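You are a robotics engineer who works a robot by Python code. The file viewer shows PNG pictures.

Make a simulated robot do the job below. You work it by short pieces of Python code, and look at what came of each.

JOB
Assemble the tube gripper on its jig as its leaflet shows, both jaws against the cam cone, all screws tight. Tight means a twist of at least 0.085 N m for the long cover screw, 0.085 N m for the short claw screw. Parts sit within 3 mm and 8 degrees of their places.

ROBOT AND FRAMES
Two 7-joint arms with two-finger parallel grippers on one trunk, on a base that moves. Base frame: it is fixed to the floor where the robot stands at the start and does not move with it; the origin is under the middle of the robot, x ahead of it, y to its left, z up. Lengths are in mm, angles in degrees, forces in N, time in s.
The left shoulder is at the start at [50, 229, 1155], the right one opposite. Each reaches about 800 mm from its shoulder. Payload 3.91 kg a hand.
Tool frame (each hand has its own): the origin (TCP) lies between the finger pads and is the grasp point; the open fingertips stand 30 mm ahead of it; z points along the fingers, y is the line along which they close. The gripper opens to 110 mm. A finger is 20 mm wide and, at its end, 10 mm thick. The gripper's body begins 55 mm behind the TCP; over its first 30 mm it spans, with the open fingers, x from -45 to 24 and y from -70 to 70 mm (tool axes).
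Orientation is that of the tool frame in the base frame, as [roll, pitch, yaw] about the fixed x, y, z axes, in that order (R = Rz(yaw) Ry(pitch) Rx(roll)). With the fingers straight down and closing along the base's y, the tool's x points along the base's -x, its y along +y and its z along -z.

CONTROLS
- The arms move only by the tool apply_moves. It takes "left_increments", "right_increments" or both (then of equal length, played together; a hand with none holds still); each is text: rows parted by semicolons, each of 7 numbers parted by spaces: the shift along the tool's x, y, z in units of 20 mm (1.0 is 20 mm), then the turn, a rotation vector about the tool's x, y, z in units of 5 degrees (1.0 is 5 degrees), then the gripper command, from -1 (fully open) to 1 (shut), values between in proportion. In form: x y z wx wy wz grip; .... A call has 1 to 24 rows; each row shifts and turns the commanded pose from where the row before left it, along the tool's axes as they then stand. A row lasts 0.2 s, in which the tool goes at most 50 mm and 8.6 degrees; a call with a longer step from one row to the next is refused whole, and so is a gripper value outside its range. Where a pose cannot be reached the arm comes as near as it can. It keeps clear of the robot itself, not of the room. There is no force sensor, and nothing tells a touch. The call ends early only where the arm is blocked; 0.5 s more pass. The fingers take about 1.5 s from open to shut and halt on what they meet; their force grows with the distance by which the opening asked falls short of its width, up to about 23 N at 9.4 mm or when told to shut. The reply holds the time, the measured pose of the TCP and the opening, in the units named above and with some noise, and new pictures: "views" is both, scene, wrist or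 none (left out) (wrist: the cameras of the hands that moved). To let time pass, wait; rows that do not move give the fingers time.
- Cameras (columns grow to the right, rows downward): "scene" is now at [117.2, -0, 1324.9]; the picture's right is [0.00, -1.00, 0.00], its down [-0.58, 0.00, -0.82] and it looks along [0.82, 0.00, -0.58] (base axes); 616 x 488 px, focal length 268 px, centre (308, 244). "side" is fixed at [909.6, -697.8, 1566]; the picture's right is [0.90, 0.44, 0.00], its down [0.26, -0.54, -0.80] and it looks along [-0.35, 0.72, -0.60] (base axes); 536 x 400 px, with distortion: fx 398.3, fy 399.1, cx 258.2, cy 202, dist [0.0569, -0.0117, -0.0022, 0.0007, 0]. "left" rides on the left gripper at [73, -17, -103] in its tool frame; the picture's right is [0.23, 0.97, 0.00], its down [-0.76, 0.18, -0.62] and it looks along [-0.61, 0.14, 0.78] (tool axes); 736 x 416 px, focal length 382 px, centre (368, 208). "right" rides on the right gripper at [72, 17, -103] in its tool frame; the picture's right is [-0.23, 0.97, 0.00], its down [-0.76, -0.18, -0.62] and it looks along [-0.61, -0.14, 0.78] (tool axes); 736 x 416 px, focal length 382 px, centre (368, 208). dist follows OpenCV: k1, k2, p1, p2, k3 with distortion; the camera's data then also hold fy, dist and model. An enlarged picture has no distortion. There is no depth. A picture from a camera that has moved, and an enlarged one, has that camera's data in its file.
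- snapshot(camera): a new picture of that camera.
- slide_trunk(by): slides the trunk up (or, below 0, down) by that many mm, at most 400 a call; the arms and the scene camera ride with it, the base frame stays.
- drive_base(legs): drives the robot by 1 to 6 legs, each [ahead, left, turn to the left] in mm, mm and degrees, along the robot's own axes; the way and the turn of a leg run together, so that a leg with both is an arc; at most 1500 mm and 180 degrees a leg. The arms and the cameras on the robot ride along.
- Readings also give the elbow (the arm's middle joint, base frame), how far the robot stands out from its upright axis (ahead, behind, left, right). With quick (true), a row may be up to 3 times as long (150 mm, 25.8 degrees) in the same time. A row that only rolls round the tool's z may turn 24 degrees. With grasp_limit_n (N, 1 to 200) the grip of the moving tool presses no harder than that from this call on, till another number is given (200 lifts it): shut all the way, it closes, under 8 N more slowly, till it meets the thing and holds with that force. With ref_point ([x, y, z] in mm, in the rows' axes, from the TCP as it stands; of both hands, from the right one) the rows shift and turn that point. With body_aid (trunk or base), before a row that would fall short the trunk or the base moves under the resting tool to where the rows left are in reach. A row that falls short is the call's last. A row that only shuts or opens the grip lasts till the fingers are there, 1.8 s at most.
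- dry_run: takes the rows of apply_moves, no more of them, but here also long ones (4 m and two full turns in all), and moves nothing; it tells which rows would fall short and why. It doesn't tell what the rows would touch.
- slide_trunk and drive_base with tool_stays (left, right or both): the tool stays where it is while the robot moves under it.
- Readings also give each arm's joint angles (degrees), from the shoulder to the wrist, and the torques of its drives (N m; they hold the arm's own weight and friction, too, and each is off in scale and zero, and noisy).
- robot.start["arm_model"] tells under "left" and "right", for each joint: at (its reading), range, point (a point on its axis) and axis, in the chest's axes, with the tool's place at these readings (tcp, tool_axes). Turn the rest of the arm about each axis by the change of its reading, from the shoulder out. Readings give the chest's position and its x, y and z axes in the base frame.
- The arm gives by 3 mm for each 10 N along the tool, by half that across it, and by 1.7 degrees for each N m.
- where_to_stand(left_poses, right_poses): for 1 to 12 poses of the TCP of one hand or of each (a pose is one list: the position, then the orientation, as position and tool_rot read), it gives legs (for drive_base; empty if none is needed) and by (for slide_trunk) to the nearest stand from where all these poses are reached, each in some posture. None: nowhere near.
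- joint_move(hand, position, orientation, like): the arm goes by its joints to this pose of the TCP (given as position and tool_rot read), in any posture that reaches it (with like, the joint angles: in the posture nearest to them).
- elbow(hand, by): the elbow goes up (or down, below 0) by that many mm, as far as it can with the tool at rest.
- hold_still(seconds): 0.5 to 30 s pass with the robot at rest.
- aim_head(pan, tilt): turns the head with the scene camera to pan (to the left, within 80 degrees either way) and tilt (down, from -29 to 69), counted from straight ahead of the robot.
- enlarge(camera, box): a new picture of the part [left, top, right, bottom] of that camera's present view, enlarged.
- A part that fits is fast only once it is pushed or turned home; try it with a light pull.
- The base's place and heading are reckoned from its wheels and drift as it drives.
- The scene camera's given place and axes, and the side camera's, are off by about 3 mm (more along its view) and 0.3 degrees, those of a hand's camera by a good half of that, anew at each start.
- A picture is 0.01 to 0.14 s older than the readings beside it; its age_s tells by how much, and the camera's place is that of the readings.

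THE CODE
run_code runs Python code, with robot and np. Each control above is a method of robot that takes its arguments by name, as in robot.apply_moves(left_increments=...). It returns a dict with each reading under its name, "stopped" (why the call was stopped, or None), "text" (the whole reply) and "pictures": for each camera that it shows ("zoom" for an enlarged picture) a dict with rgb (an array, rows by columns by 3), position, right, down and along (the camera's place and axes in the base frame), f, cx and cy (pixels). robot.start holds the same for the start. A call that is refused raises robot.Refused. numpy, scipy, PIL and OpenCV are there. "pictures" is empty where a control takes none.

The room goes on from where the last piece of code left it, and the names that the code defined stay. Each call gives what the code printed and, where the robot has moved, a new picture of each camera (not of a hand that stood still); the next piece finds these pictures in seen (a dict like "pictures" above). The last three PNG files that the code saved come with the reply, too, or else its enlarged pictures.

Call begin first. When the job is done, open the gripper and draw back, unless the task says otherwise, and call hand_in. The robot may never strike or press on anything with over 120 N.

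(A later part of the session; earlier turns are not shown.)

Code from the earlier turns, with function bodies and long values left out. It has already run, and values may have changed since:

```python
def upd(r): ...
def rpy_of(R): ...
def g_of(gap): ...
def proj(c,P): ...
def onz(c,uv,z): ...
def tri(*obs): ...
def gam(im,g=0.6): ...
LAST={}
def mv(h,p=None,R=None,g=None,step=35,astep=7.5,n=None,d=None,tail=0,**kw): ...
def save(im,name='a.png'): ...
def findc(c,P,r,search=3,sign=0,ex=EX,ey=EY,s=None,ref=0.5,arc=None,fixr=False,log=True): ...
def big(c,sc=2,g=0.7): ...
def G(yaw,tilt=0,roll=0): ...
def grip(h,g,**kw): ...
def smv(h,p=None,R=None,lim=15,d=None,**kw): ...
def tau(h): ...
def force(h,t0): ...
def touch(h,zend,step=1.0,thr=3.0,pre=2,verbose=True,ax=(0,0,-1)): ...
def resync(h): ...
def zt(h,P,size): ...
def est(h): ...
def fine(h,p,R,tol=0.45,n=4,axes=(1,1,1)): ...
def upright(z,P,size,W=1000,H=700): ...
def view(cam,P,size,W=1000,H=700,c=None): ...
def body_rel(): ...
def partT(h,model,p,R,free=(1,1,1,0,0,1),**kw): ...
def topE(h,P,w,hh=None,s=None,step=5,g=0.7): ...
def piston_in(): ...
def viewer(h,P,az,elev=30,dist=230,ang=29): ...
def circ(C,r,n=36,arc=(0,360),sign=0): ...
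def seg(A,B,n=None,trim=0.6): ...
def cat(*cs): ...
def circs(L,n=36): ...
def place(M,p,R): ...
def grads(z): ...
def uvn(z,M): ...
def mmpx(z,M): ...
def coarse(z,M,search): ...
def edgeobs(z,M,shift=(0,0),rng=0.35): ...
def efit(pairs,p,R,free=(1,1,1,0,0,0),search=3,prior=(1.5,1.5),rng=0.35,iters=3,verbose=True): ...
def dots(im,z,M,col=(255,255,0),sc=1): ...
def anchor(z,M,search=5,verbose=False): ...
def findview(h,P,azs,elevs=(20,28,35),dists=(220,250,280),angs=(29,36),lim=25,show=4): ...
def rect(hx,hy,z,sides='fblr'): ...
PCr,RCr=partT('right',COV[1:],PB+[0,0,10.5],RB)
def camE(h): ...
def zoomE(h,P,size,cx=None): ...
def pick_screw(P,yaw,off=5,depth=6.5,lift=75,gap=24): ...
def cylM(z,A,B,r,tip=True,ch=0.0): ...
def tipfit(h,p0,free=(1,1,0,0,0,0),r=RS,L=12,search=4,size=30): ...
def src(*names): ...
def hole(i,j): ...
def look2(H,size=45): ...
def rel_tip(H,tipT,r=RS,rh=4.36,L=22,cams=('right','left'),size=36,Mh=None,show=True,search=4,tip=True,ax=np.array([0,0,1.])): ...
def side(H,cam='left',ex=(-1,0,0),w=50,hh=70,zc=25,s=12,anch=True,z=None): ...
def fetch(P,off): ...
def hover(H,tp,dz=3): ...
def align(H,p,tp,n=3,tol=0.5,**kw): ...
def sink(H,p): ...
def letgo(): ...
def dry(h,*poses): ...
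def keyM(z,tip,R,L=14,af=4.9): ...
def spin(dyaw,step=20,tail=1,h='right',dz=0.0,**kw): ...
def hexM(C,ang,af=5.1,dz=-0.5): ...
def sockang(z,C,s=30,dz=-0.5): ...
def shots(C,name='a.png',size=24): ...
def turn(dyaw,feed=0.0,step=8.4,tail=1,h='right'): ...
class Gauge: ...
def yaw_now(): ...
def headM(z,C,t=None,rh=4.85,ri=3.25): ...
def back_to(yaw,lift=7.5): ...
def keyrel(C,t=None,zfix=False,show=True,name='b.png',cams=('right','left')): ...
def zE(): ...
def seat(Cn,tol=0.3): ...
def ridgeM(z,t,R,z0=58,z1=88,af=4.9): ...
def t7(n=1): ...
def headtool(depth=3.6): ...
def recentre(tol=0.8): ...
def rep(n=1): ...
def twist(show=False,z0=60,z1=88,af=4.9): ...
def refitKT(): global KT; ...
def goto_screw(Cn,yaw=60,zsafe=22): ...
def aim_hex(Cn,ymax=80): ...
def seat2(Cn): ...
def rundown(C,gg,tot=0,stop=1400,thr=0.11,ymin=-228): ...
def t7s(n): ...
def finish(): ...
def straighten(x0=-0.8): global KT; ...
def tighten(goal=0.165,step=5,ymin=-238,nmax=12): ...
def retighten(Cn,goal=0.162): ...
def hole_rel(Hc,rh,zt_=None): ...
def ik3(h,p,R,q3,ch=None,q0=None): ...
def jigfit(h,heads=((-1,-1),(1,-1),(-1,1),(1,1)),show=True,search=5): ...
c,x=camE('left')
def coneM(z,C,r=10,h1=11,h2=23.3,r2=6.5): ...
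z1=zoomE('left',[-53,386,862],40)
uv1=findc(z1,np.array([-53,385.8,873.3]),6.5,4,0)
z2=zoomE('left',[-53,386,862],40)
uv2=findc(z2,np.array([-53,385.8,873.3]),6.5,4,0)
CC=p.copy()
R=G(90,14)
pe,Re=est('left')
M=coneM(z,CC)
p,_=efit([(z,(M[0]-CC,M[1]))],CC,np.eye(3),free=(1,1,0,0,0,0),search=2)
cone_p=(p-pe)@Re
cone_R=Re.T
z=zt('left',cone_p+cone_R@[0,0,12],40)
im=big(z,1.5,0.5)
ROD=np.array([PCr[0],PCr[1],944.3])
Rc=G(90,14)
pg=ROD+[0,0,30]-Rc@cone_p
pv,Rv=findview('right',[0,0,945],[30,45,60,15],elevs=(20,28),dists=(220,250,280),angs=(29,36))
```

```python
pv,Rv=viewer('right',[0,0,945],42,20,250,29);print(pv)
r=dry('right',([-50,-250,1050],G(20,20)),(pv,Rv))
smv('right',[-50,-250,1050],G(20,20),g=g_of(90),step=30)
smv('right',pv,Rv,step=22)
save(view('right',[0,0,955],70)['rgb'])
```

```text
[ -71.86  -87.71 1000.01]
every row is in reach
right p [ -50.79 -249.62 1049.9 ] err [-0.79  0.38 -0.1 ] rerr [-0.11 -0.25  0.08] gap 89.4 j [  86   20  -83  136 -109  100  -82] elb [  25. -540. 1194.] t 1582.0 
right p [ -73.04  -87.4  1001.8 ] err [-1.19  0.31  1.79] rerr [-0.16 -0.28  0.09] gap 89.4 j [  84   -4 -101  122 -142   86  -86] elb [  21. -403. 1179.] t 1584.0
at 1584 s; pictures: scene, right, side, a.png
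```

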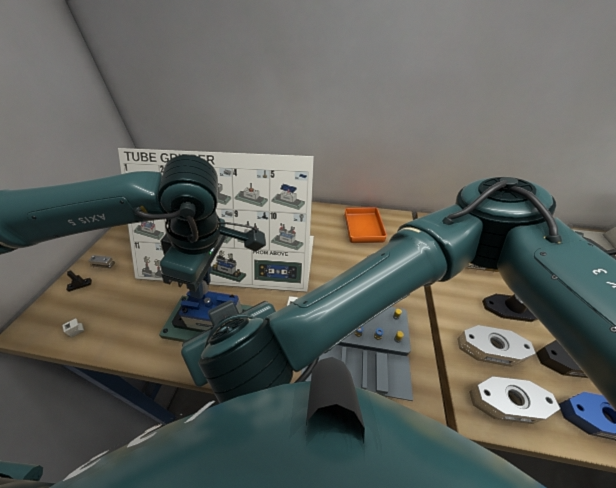

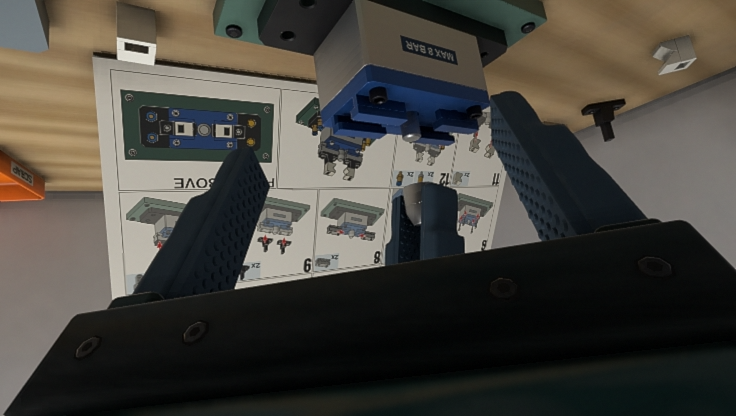

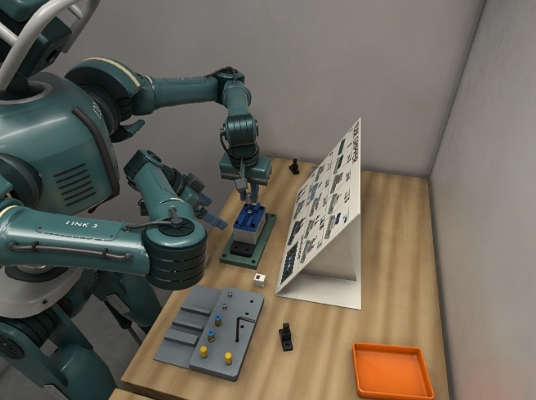

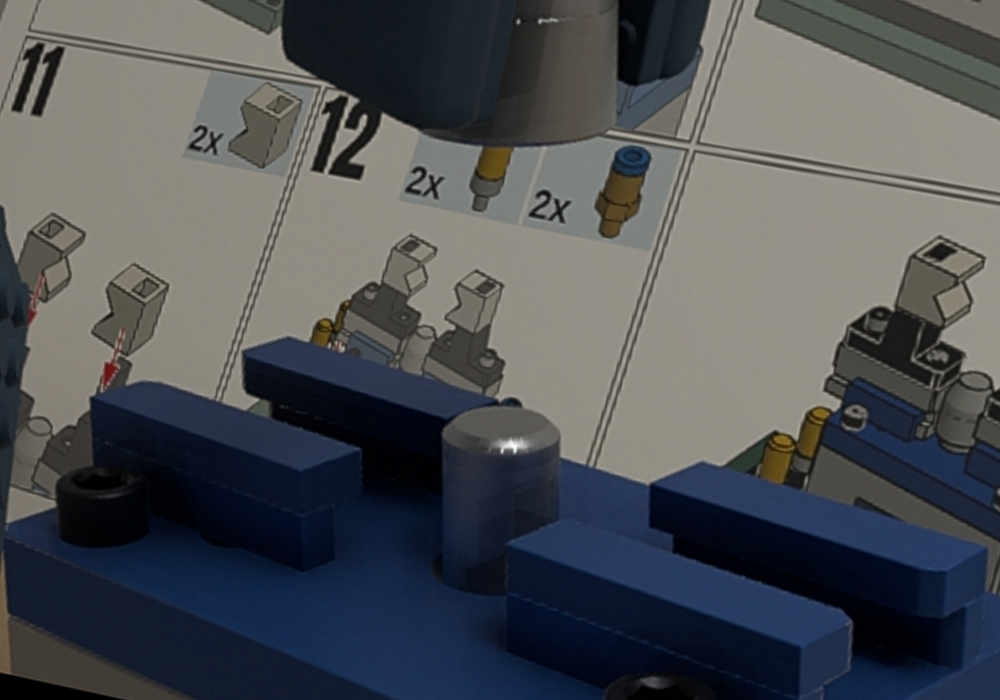

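```python
def rodM(z):
    v=z['position']-ROD;az=np.degrees(np.arctan2(v[1],v[0]))
    return cat(circ(ROD,4.75,36),cylM(z,ROD-[0,0,7],ROD-[0,0,1.4],5.9,tip=False))
def relpart(h,pp,Rp,Mfun,Afun,P0,cams=('left','right'),size=44,search=3,free=(1,1,1,0,0,0),asearch=5,name='a.png',guess=None,prior=(3,1.5),sc=1.4,w=330):
    "pose of the held part, with each camera anchored on the resting model Afun(z,cam)"
    pe,Re=est(h);p=pe+Re@pp if guess is None else np.array(guess,float);R=Re@Rp;prs=[];As=[];txt=''
    for cam in cams:
        z=zoomE(cam,P0,size);A=Afun(z,cam);z=anchor(z,A,search=asearch);txt+=' %s shift %s q %.2f'%(cam,np.round(z['shift'],1),z['q']);M=Mfun(z,cam,p,R);prs.append((z,((M[0]-p)@R,M[1]@R)));As.append(A)
    p2,R2=efit(prs,p,R,free=free,search=search,prior=prior,verbose=False)
    print('part',np.round(p2,2),np.round(rpy_of(R2),1),'q %.2f'%LAST['q'],'| est',np.round(p,1),txt)
    ims=[]
    for (z,M),A in zip(prs,As):
        im=big(z,sc,0.55);dots(im,z,place(M,p2,R2),sc=sc);dots(im,z,A,(255,0,0),sc=sc);u=int(np.clip(proj(z,P0)[0]*sc,w,im.shape[1]-w));ims.append(im[:,u-w:u+w])
    if name: save(np.hstack(ims),name)
    LAST['prs']=prs;return p2,R2
def coneMf(z,cam,p,R):
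    v=z['position']-p;az=np.degrees(np.arctan2(v[1],v[0]))
    if cam=='left': return cat(circ(p+[0,0,23.3],6.5,36,arc=(az+50,az+310)),circ(p+[0,0,-0.3],10,30,arc=(az-60,az+60)))
    c=cylM(z,p+[0,0,12],p+[0,0,0.3],10,tip=False);return cat(circ(p+[0,0,-0.3],9.9,40,arc=(az-85,az+85)),(c[0][24:],c[1][24:]))
fine('left',ROD+[0,0,12]-Rc@cone_p,Rc,tol=0.6,n=3)
p,_=relpart('left',cone_p,cone_R,coneMf,lambda z,c:rodM(z),ROD+[0,0,12]);print(p-ROD)
```

```text
fine left err [-0.29 -1.01  0.18] [-0.26 -0.43 -0.47]
part [ -0.63   0.83 955.02] [ 0.1 -0.7 -0.5] q 0.33 | est [ -0.3  -1.6 956.5]  left shift [-0.1  1.9 -0.6] q 0.68 right shift [ 3.3  3.  -4.8] q 0.90
[-0.34  1.27 10.72]
at 1586 s; pictures: scene, left, side, a.png
```

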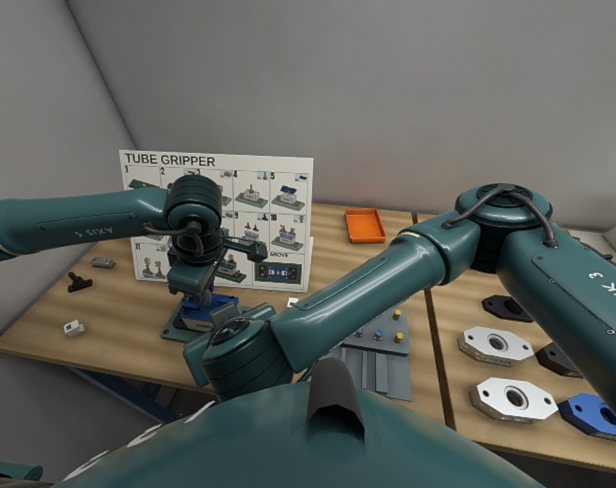

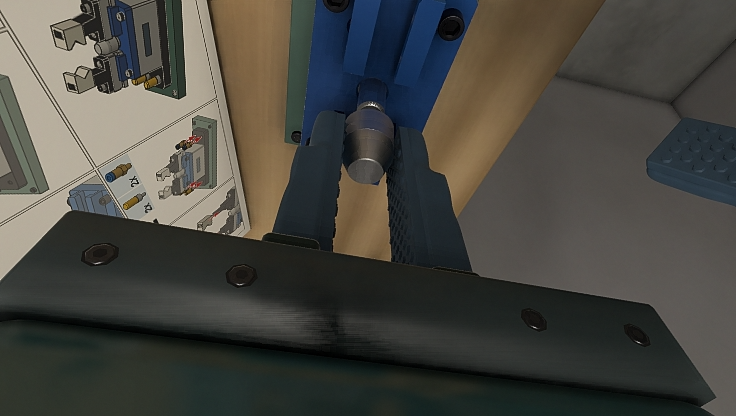

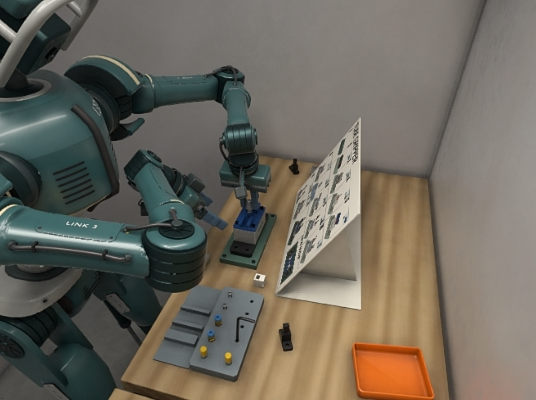

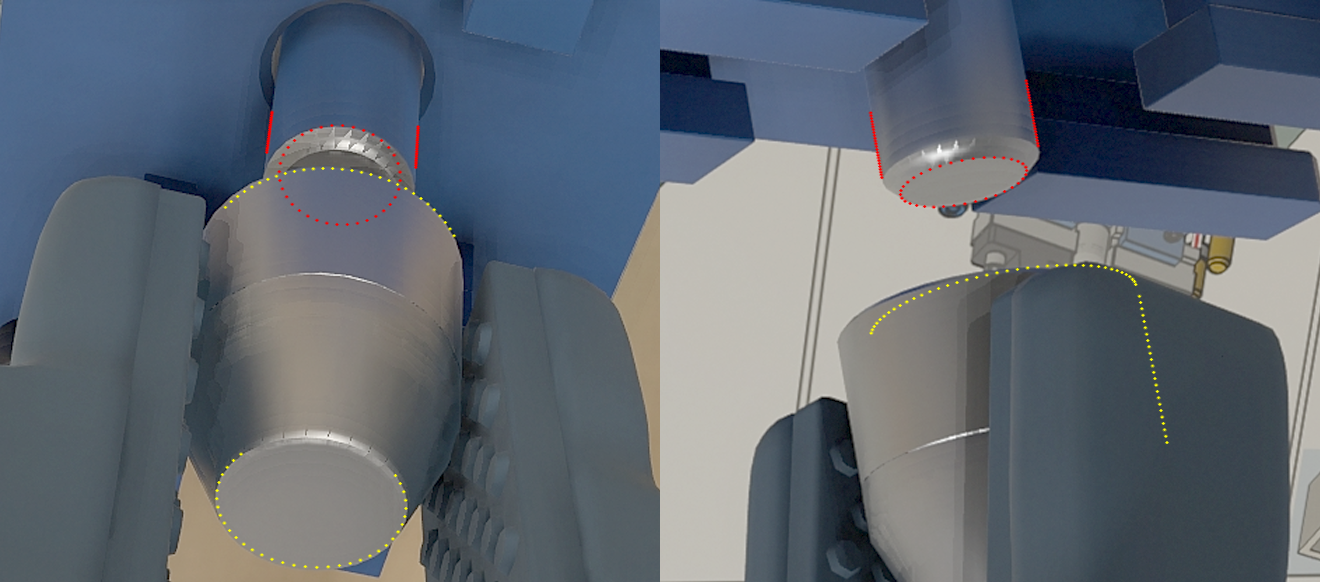

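```python
def rodA(z,cam):
    v=z['position']-ROD;az=np.degrees(np.arctan2(v[1],v[0]))
    if cam=='right': return rodM(z)
    return cat(circ(PCr,7.34,40,arc=(az-110,az+110)),circ(ROD-[0,0,1.4],5.9,20,arc=(az-50,az+50)),cylM(z,ROD-[0,0,9],ROD-[0,0,2],5.9,tip=False))
def coneMf(z,cam,p,R):
    v=z['position']-p;az=np.degrees(np.arctan2(v[1],v[0]))
    if cam=='left': return cat(circ(p+[0,0,23.3],6.5,36,arc=(az+50,az+310)),circ(p+[0,0,-0.3],10,30,arc=(az-60,az+60)))
    c=cylM(z,p+[0,0,12],p+[0,0,0.3],10,tip=False);return cat(circ(p+[0,0,-0.3],9.9,30,arc=(az-5,az+85)),(c[0][:24],c[1][:24]))
p,_=relpart('left',cone_p,cone_R,coneMf,rodA,ROD+[0,0,8]);print(p-ROD)
```

```text
part [ -0.11  -1.86 955.21] [ 0.1 -0.7 -0.5] q 0.64 | est [ -0.3  -1.6 956.5]  left shift [-0.1  2.  -3.7] q 0.70 right shift [ 3.2  2.9 -4.8] q 0.90
[ 0.17 -1.42 10.91]
at 1586 s; pictures: a.png
```

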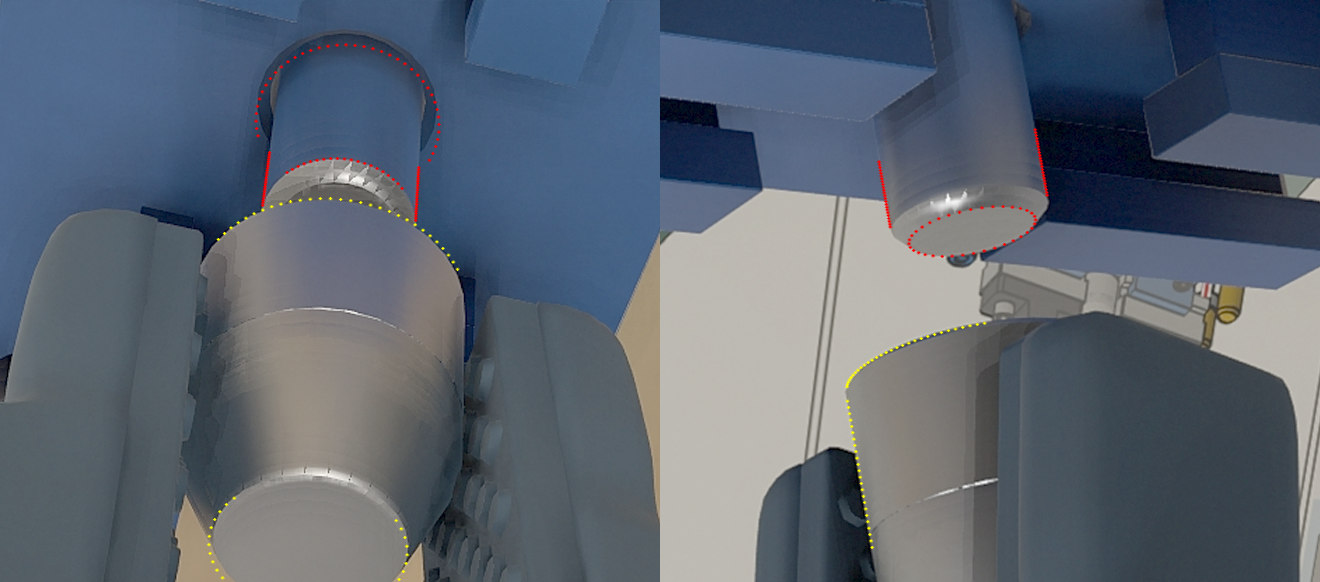

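```python
def rodA(z,cam):
    v=z['position']-ROD;az=np.degrees(np.arctan2(v[1],v[0]))
    if cam=='right': return rodM(z)
    return cat(circ(ROD-[0,0,1.4],5.9,30,arc=(az-50,az+50)),cylM(z,ROD-[0,0,9],ROD-[0,0,2],5.9,tip=False))
e=ROD+[0,0,7.5]-p;mv('left',d=e,tail=1)
p,_=relpart('left',cone_p,cone_R,coneMf,rodA,ROD+[0,0,8],guess=p+e);print(p-ROD)
e=(ROD-p)*[1,1,0]
if np.linalg.norm(e)>0.4:
    mv('left',d=e,tail=1);p,_=relpart('left',cone_p,cone_R,coneMf,rodA,ROD+[0,0,8],guess=p+e);print(p-ROD)
```

```text
part [  0.31  -0.84 951.58] [ 0.1 -0.8 -0.5] q 0.63 | est [ -0.3  -0.4 951.8]  left shift [-0.3  1.4 -3.2] q 0.88 right shift [ 3.3  3.  -4.9] q 0.90
[ 0.59 -0.39  7.28]
part [  0.2   -0.93 951.56] [ 0.1 -0.8 -0.6] q 0.63 | est [ -0.3  -0.4 951.6]  left shift [-0.4  1.3 -3.2] q 0.83 right shift [ 3.2  2.9 -4.8] q 0.92
[ 0.48 -0.49  7.26]
at 1587 s; pictures: scene, left, side, a.png
```

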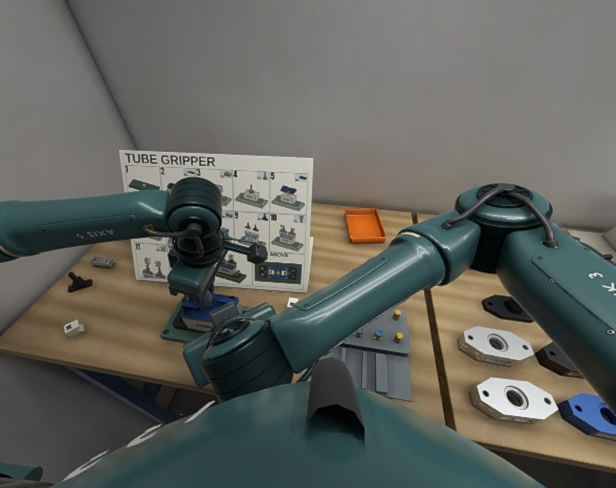

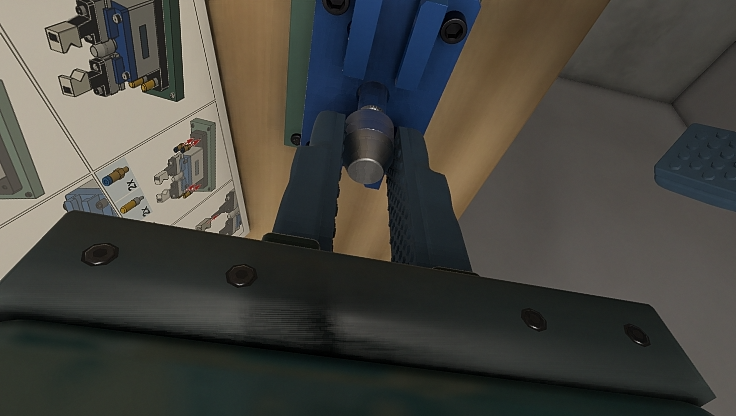

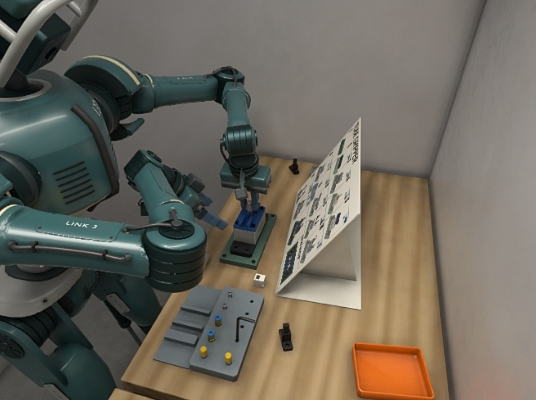

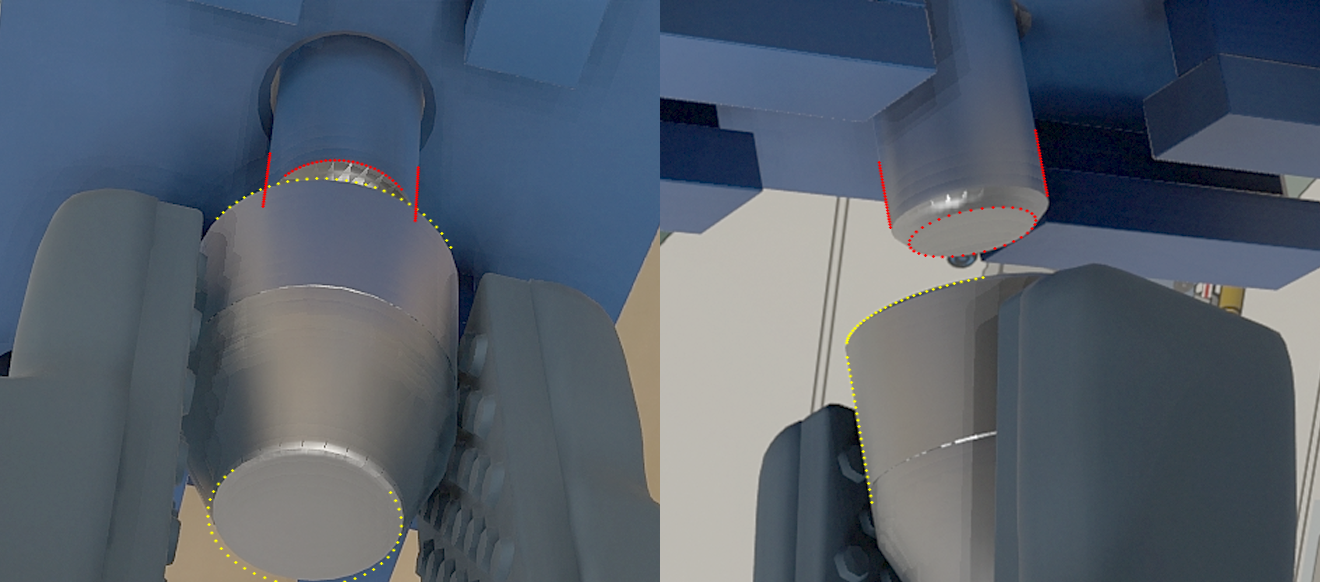

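```python
mv('left',d=[-0.3,0.3,-4],tail=1);z0=est('left')[0][2]+4
hit=touch('left',17,step=1,thr=4)
print('depth',z0-est('left')[0][2]-7.3)
save(np.hstack([view('right',[0,0,945],50,700,700)['rgb'],view('left',[0,0,945],50,700,700)['rgb']]))
```

```text
touch True cmd [ -0.34  -4.63 965.5 ] fk [ -0.54  -5.35 968.27] F [ 1.  -0.8  0.5  0.4  1.2 -1.6  0.8 -0.4 -0.1  0.2 -0.  -0.9  0.7  0.7  0.8  5.3]
depth 11.614993769372472
at 1596 s; pictures: scene, left, side, a.png
```

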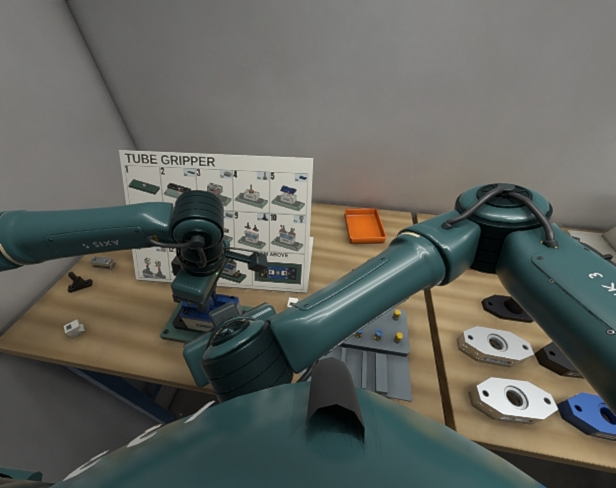

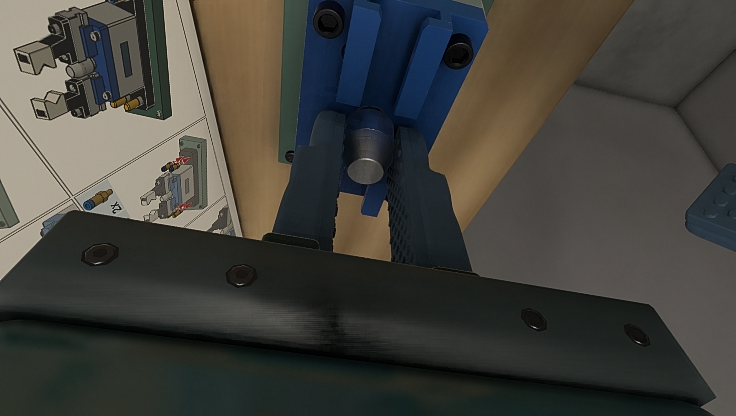

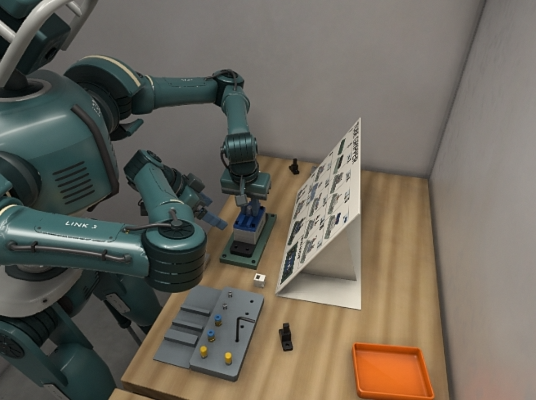

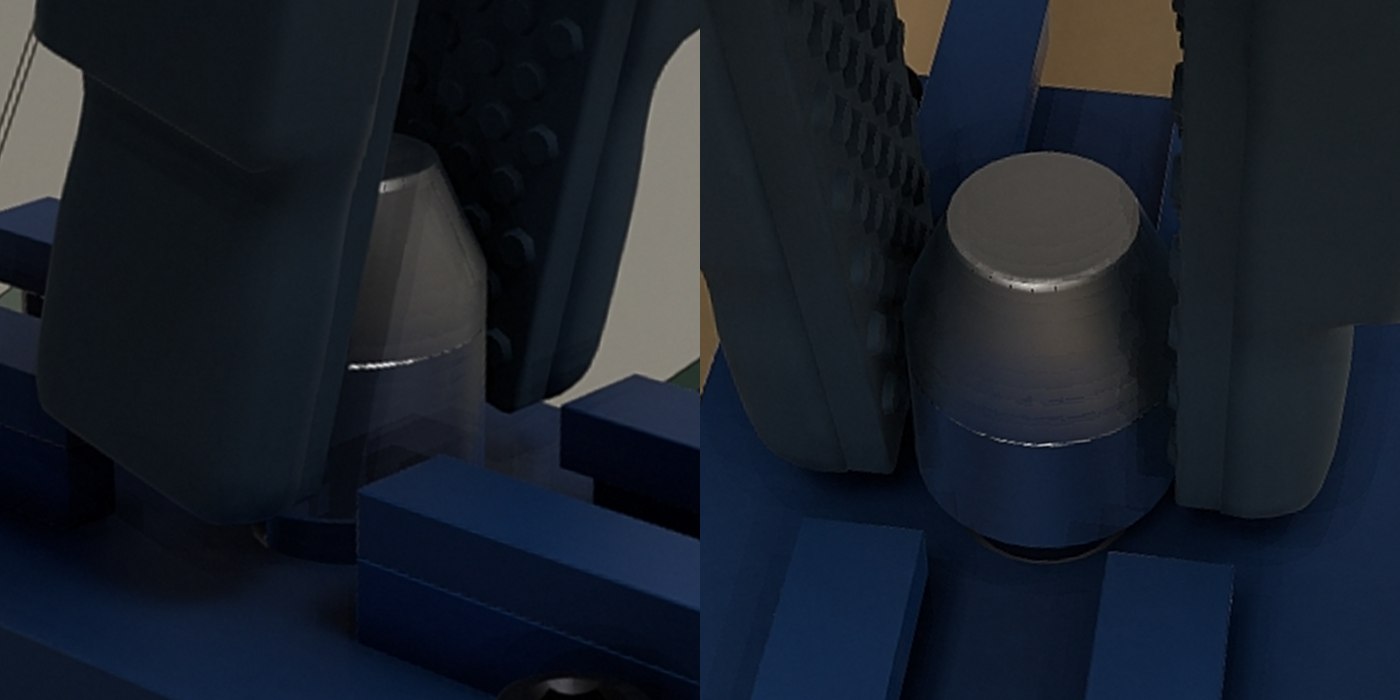

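```python
def conez():
    z=zoomE('left',ROD,44);z=anchor(z,cat(*[headM(z,hole(i,-1)+[0,0,5.6]) for i in (-1,1)]),search=4);return z
t0=tau('left')
for i in range(3):
    mv('left',d=[0,0,-1.2],tail=1);print(np.round(force('left',t0),1),est('left')[0])
mv('left',d=[0,0,4.5],tail=1);print(np.round(force('left',t0),1),est('left')[0])
grip('left',g_of(30),grasp_limit_n=200)
mv('left',d=[0,-4,25],step=9);smv('left',d=[0,0,25],step=15)
save(np.hstack([gam(view('right',[0,0,942],50,700,700)['rgb'],0.6),gam(view('left',[0,0,945],50,700,700)['rgb'],0.6)]))
```

```text
[-1.5  1.6 -1.4] [ -0.53  -4.7  968.66]
[-0.   0.7  2.8] [ -0.86  -4.38 968.44]
[-0.6  1.4  6.1] [ -0.77  -4.37 968.39]
[ 0.4 -0.1 -3. ] [ -0.49  -4.62 968.28]
gap 30.0 
left p [   1.12   -7.68 1014.9 ] err [ 1.46  0.95 -1.5 ] rerr [-0.41 -0.08 -0.33] gap 30.0 j [ 84  49 -87 124 -99 104 -21] elb [-123.  223. 1198.] t 1601.2 
    {'leaf': (127, 'fing'), 'wallL': (163, 'upper'), 'wallB': (411, 'body'), 'other': (49, 'body/back')}
at 1601 s; pictures: scene, left, side, a.png
```

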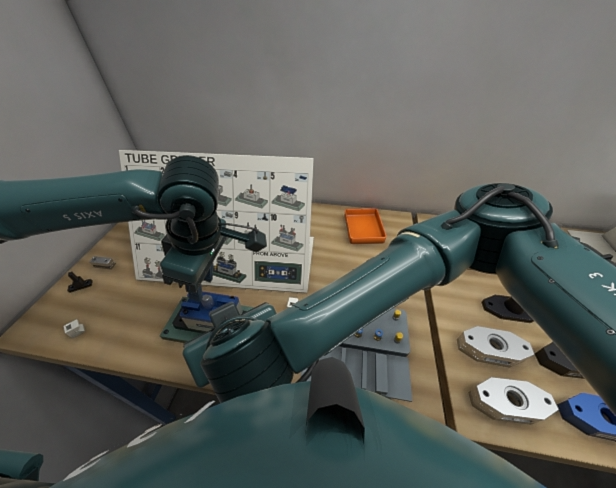

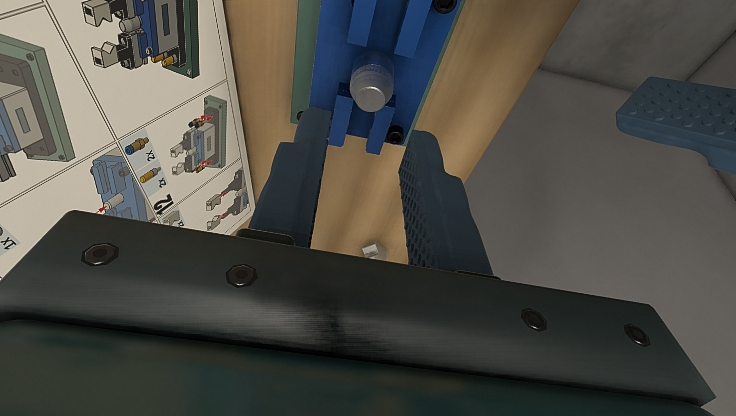

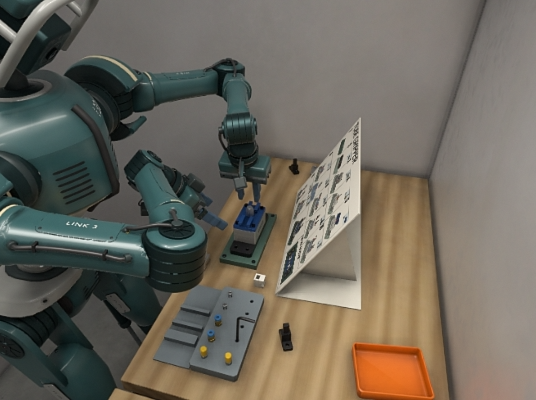

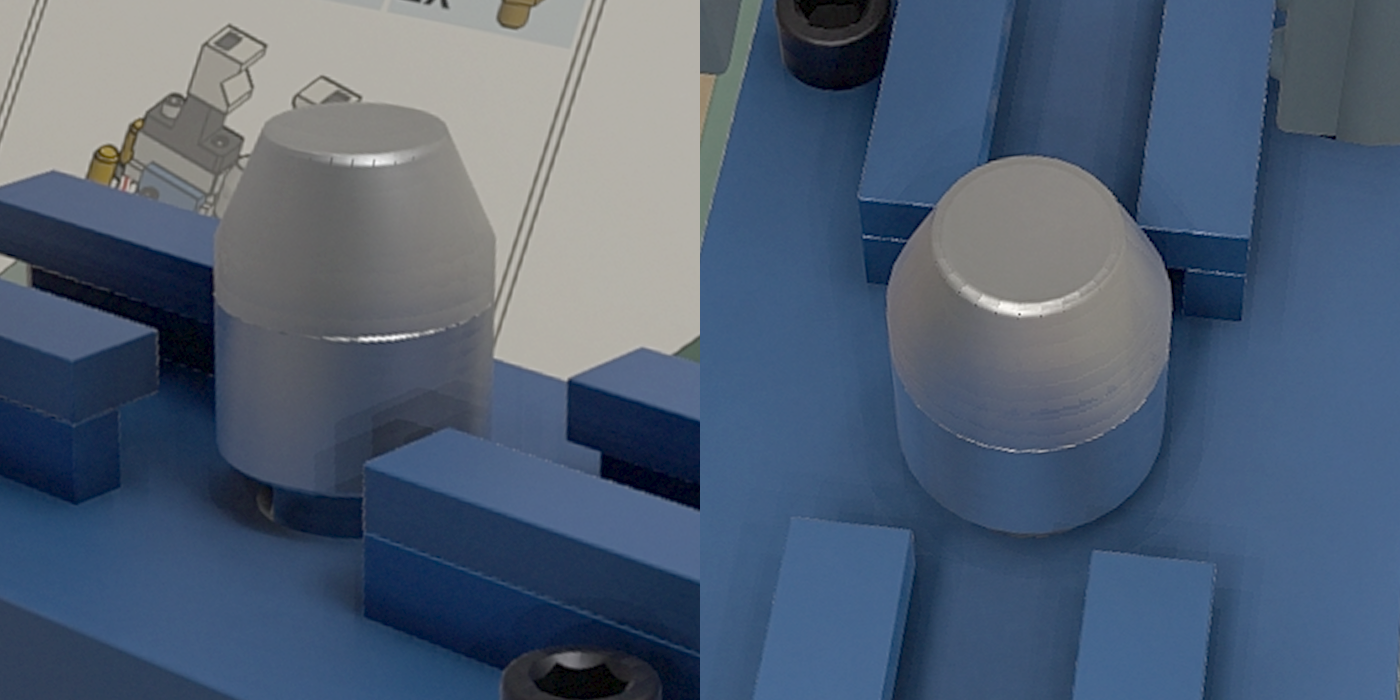

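```python
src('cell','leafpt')
smv('left',[-30,170,1030],G(90,10),step=28)
r=upd(robot.aim_head(pan=18,tilt=32));print(r['stopped'])
```

```text
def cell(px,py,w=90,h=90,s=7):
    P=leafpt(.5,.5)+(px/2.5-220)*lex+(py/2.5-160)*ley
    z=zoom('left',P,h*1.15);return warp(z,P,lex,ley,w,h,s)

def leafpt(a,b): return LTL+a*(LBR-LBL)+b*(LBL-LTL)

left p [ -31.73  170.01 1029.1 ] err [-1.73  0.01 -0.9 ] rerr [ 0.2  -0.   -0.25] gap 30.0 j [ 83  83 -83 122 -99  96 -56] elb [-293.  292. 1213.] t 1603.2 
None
at 1604 s; pictures: scene, left, side
```

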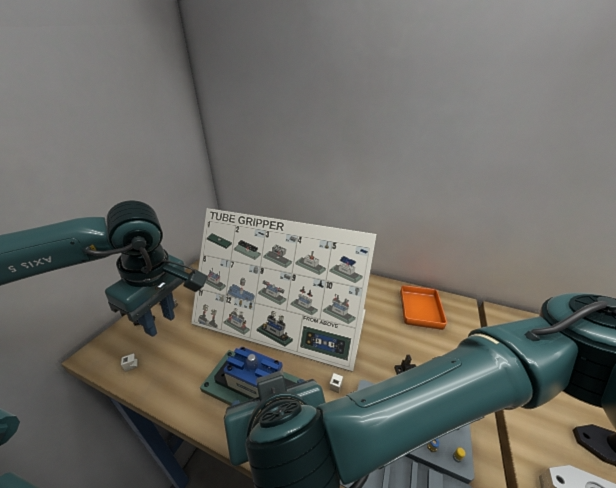

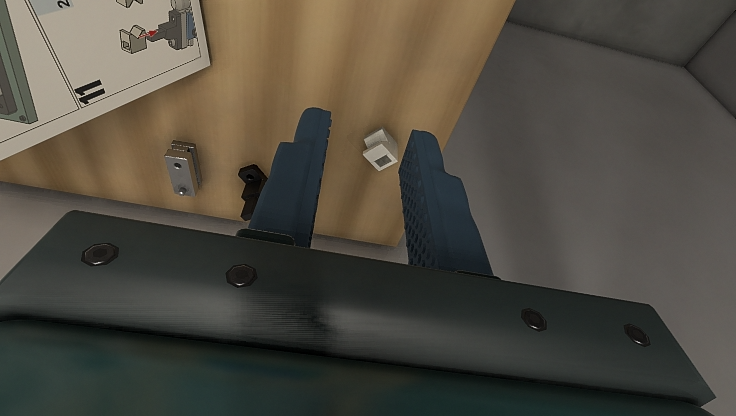

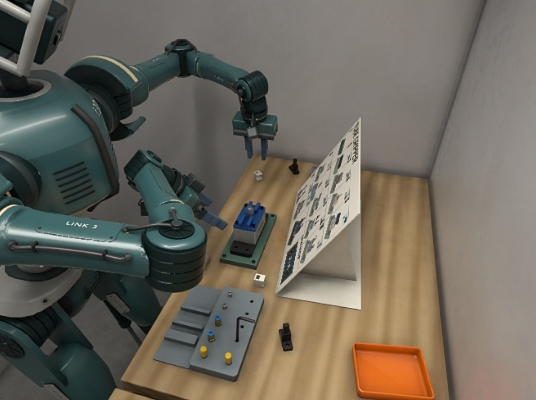

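```python
def enl(cam,box,rot=False,sc=1.0,g=0.7):
    z=robot.enlarge(camera=cam,box=[float(b) for b in box])['pictures']['zoom'];im=big(z,sc,g);return np.ascontiguousarray(im[::-1,::-1]) if rot else im
a=enl('right',[235,185,395,275],True,1.4);b=enl('right',[110,82,290,184],True,1.4)
save(np.vstack([a,b]))
```

```text
at 1604 s; pictures: a.png
```

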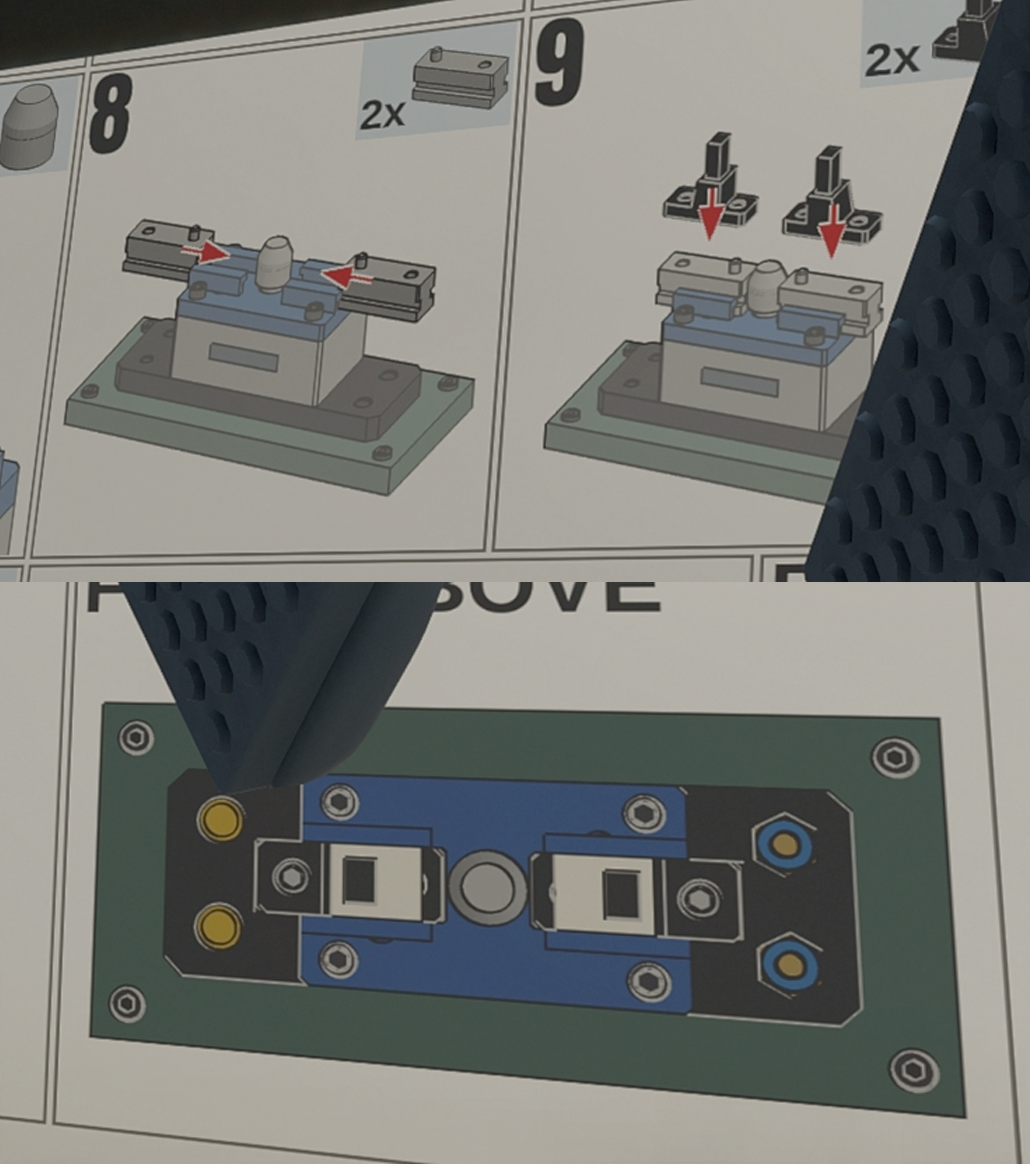

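```python
smv('left',[40,290,990],G(70,5),g=g_of(100),step=25)
im,z=topE('left',[110,360,870],80,70,s=9,step=10)
im2,z2=topE('left',[46,370,858],80,70,s=9,step=10)
save(np.hstack([im,im2]))
save(np.hstack([gam(view('left',[110,360,862],70,700,700)['rgb'],0.6),gam(view('left',[46,370,870],70,700,700)['rgb'],0.5)]),'b.png')
```

```text
left p [ 41.03 289.85 991.7 ] err [ 1.03 -0.15  1.7 ] rerr [-0.32  0.01 -0.46] gap 99.6 j [  78   78  -83   89  -97   84 -104] elb [-264.  285. 1204.] t 1606.0 
    {'leaf': (39, 'fing'), 'wallL': (98, 'upper'), 'wallB': (362, 'fing'), 'other': (128, 'upper/wrist')}
at 1606 s; pictures: scene, left, side, a.png, b.png
```

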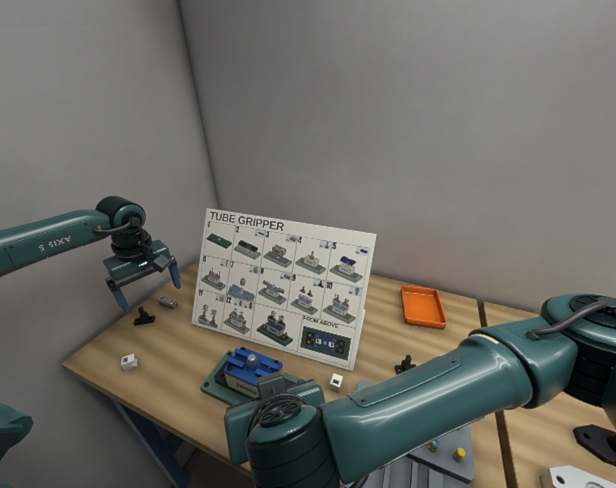

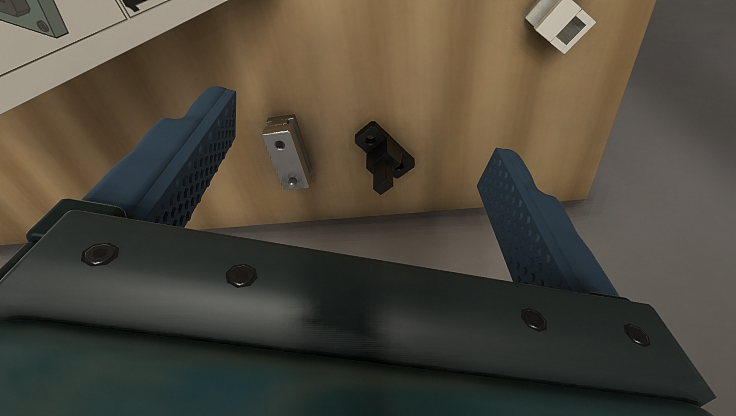

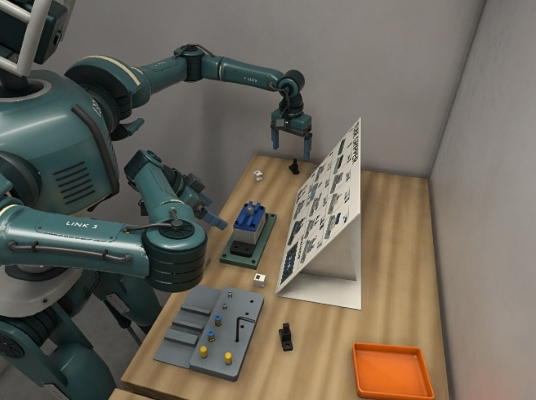

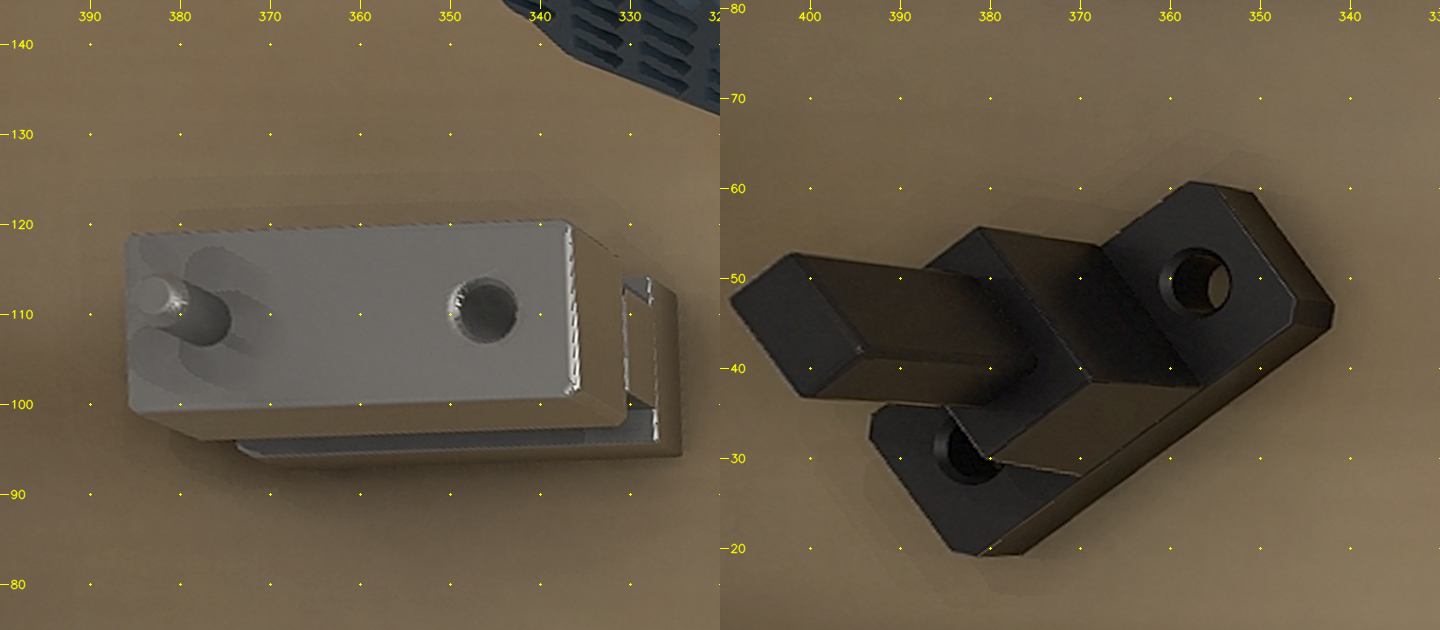

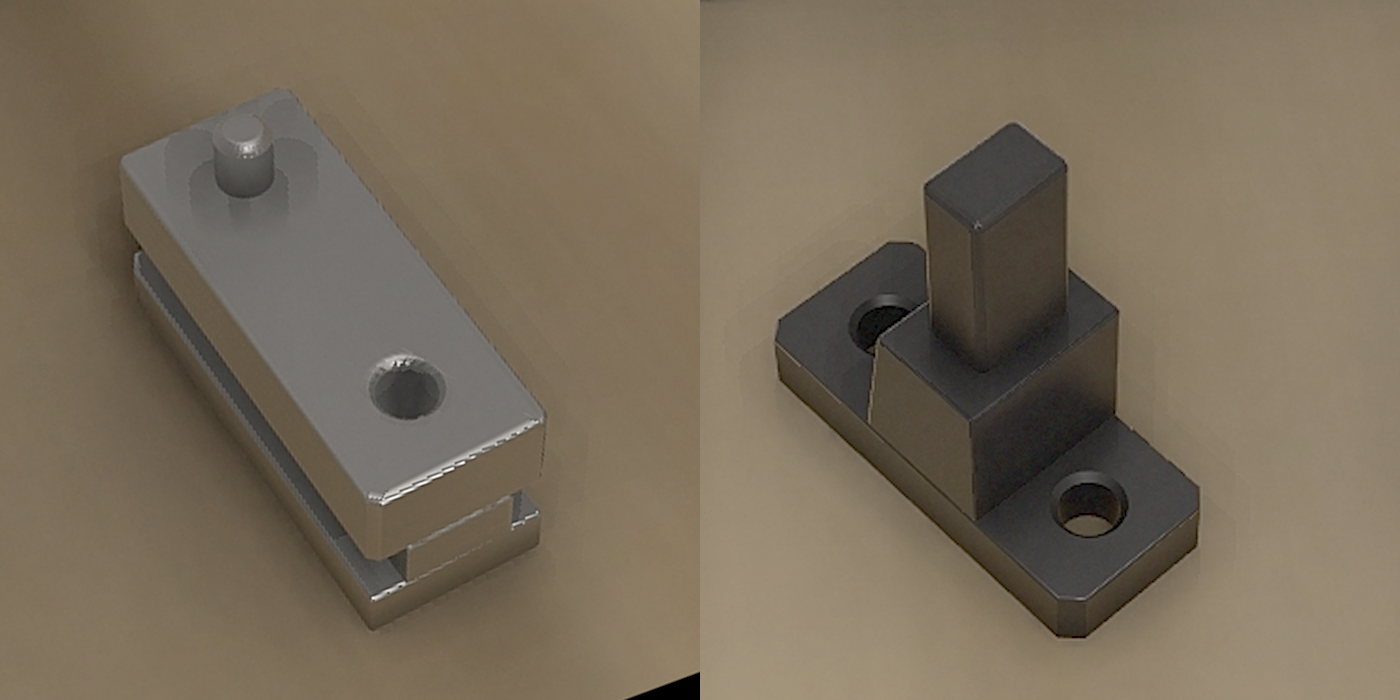

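```python
smv('left',[20,280,1000],G(80,5),g=g_of(40),step=25)
pv,Rv=viewer('right',[-45,-95,900],72,25,215,29);print(pv,rpy_of(Rv))
smv('right',[-70,-170,1010],G(60,38),step=25)
smv('right',pv,Rv,g=-1,step=20)
a=gam(view('right',[-86,-150,862],45,700,700)['rgb'],0.6);b=gam(view('right',[0,-47,938],40,700,700)['rgb'],0.5)
save(np.hstack([a,b]))
```

```text
left p [  20.98  279.07 1001.2 ] err [ 0.98 -0.93  1.2 ] rerr [-0.13 -0.18  0.13] gap 40.4 j [ 78  81 -82  95 -97  87 -91] elb [-282.  289. 1208.] t 1606.9 
[ -51.96 -171.75  949.78] [-180.   36. -108.]
right p [ -70.86 -170.28 1009.9 ] err [-0.86 -0.28 -0.1 ] rerr [ 0.17 -0.1   0.05] gap 89.4 j [  89   18 -103  137 -138   69 -105] elb [  24. -525. 1208.] t 1608.2 
right p [ -52.14 -171.03  950.2 ] err [-0.18  0.72  0.42] rerr [-0.03 -0.08 -0.11] gap 109.2 j [  86   21 -112  129 -140   52 -121] elb [  22. -544. 1189.] t 1609.3
at 1609 s; pictures: scene, right, left, side, a.png
```

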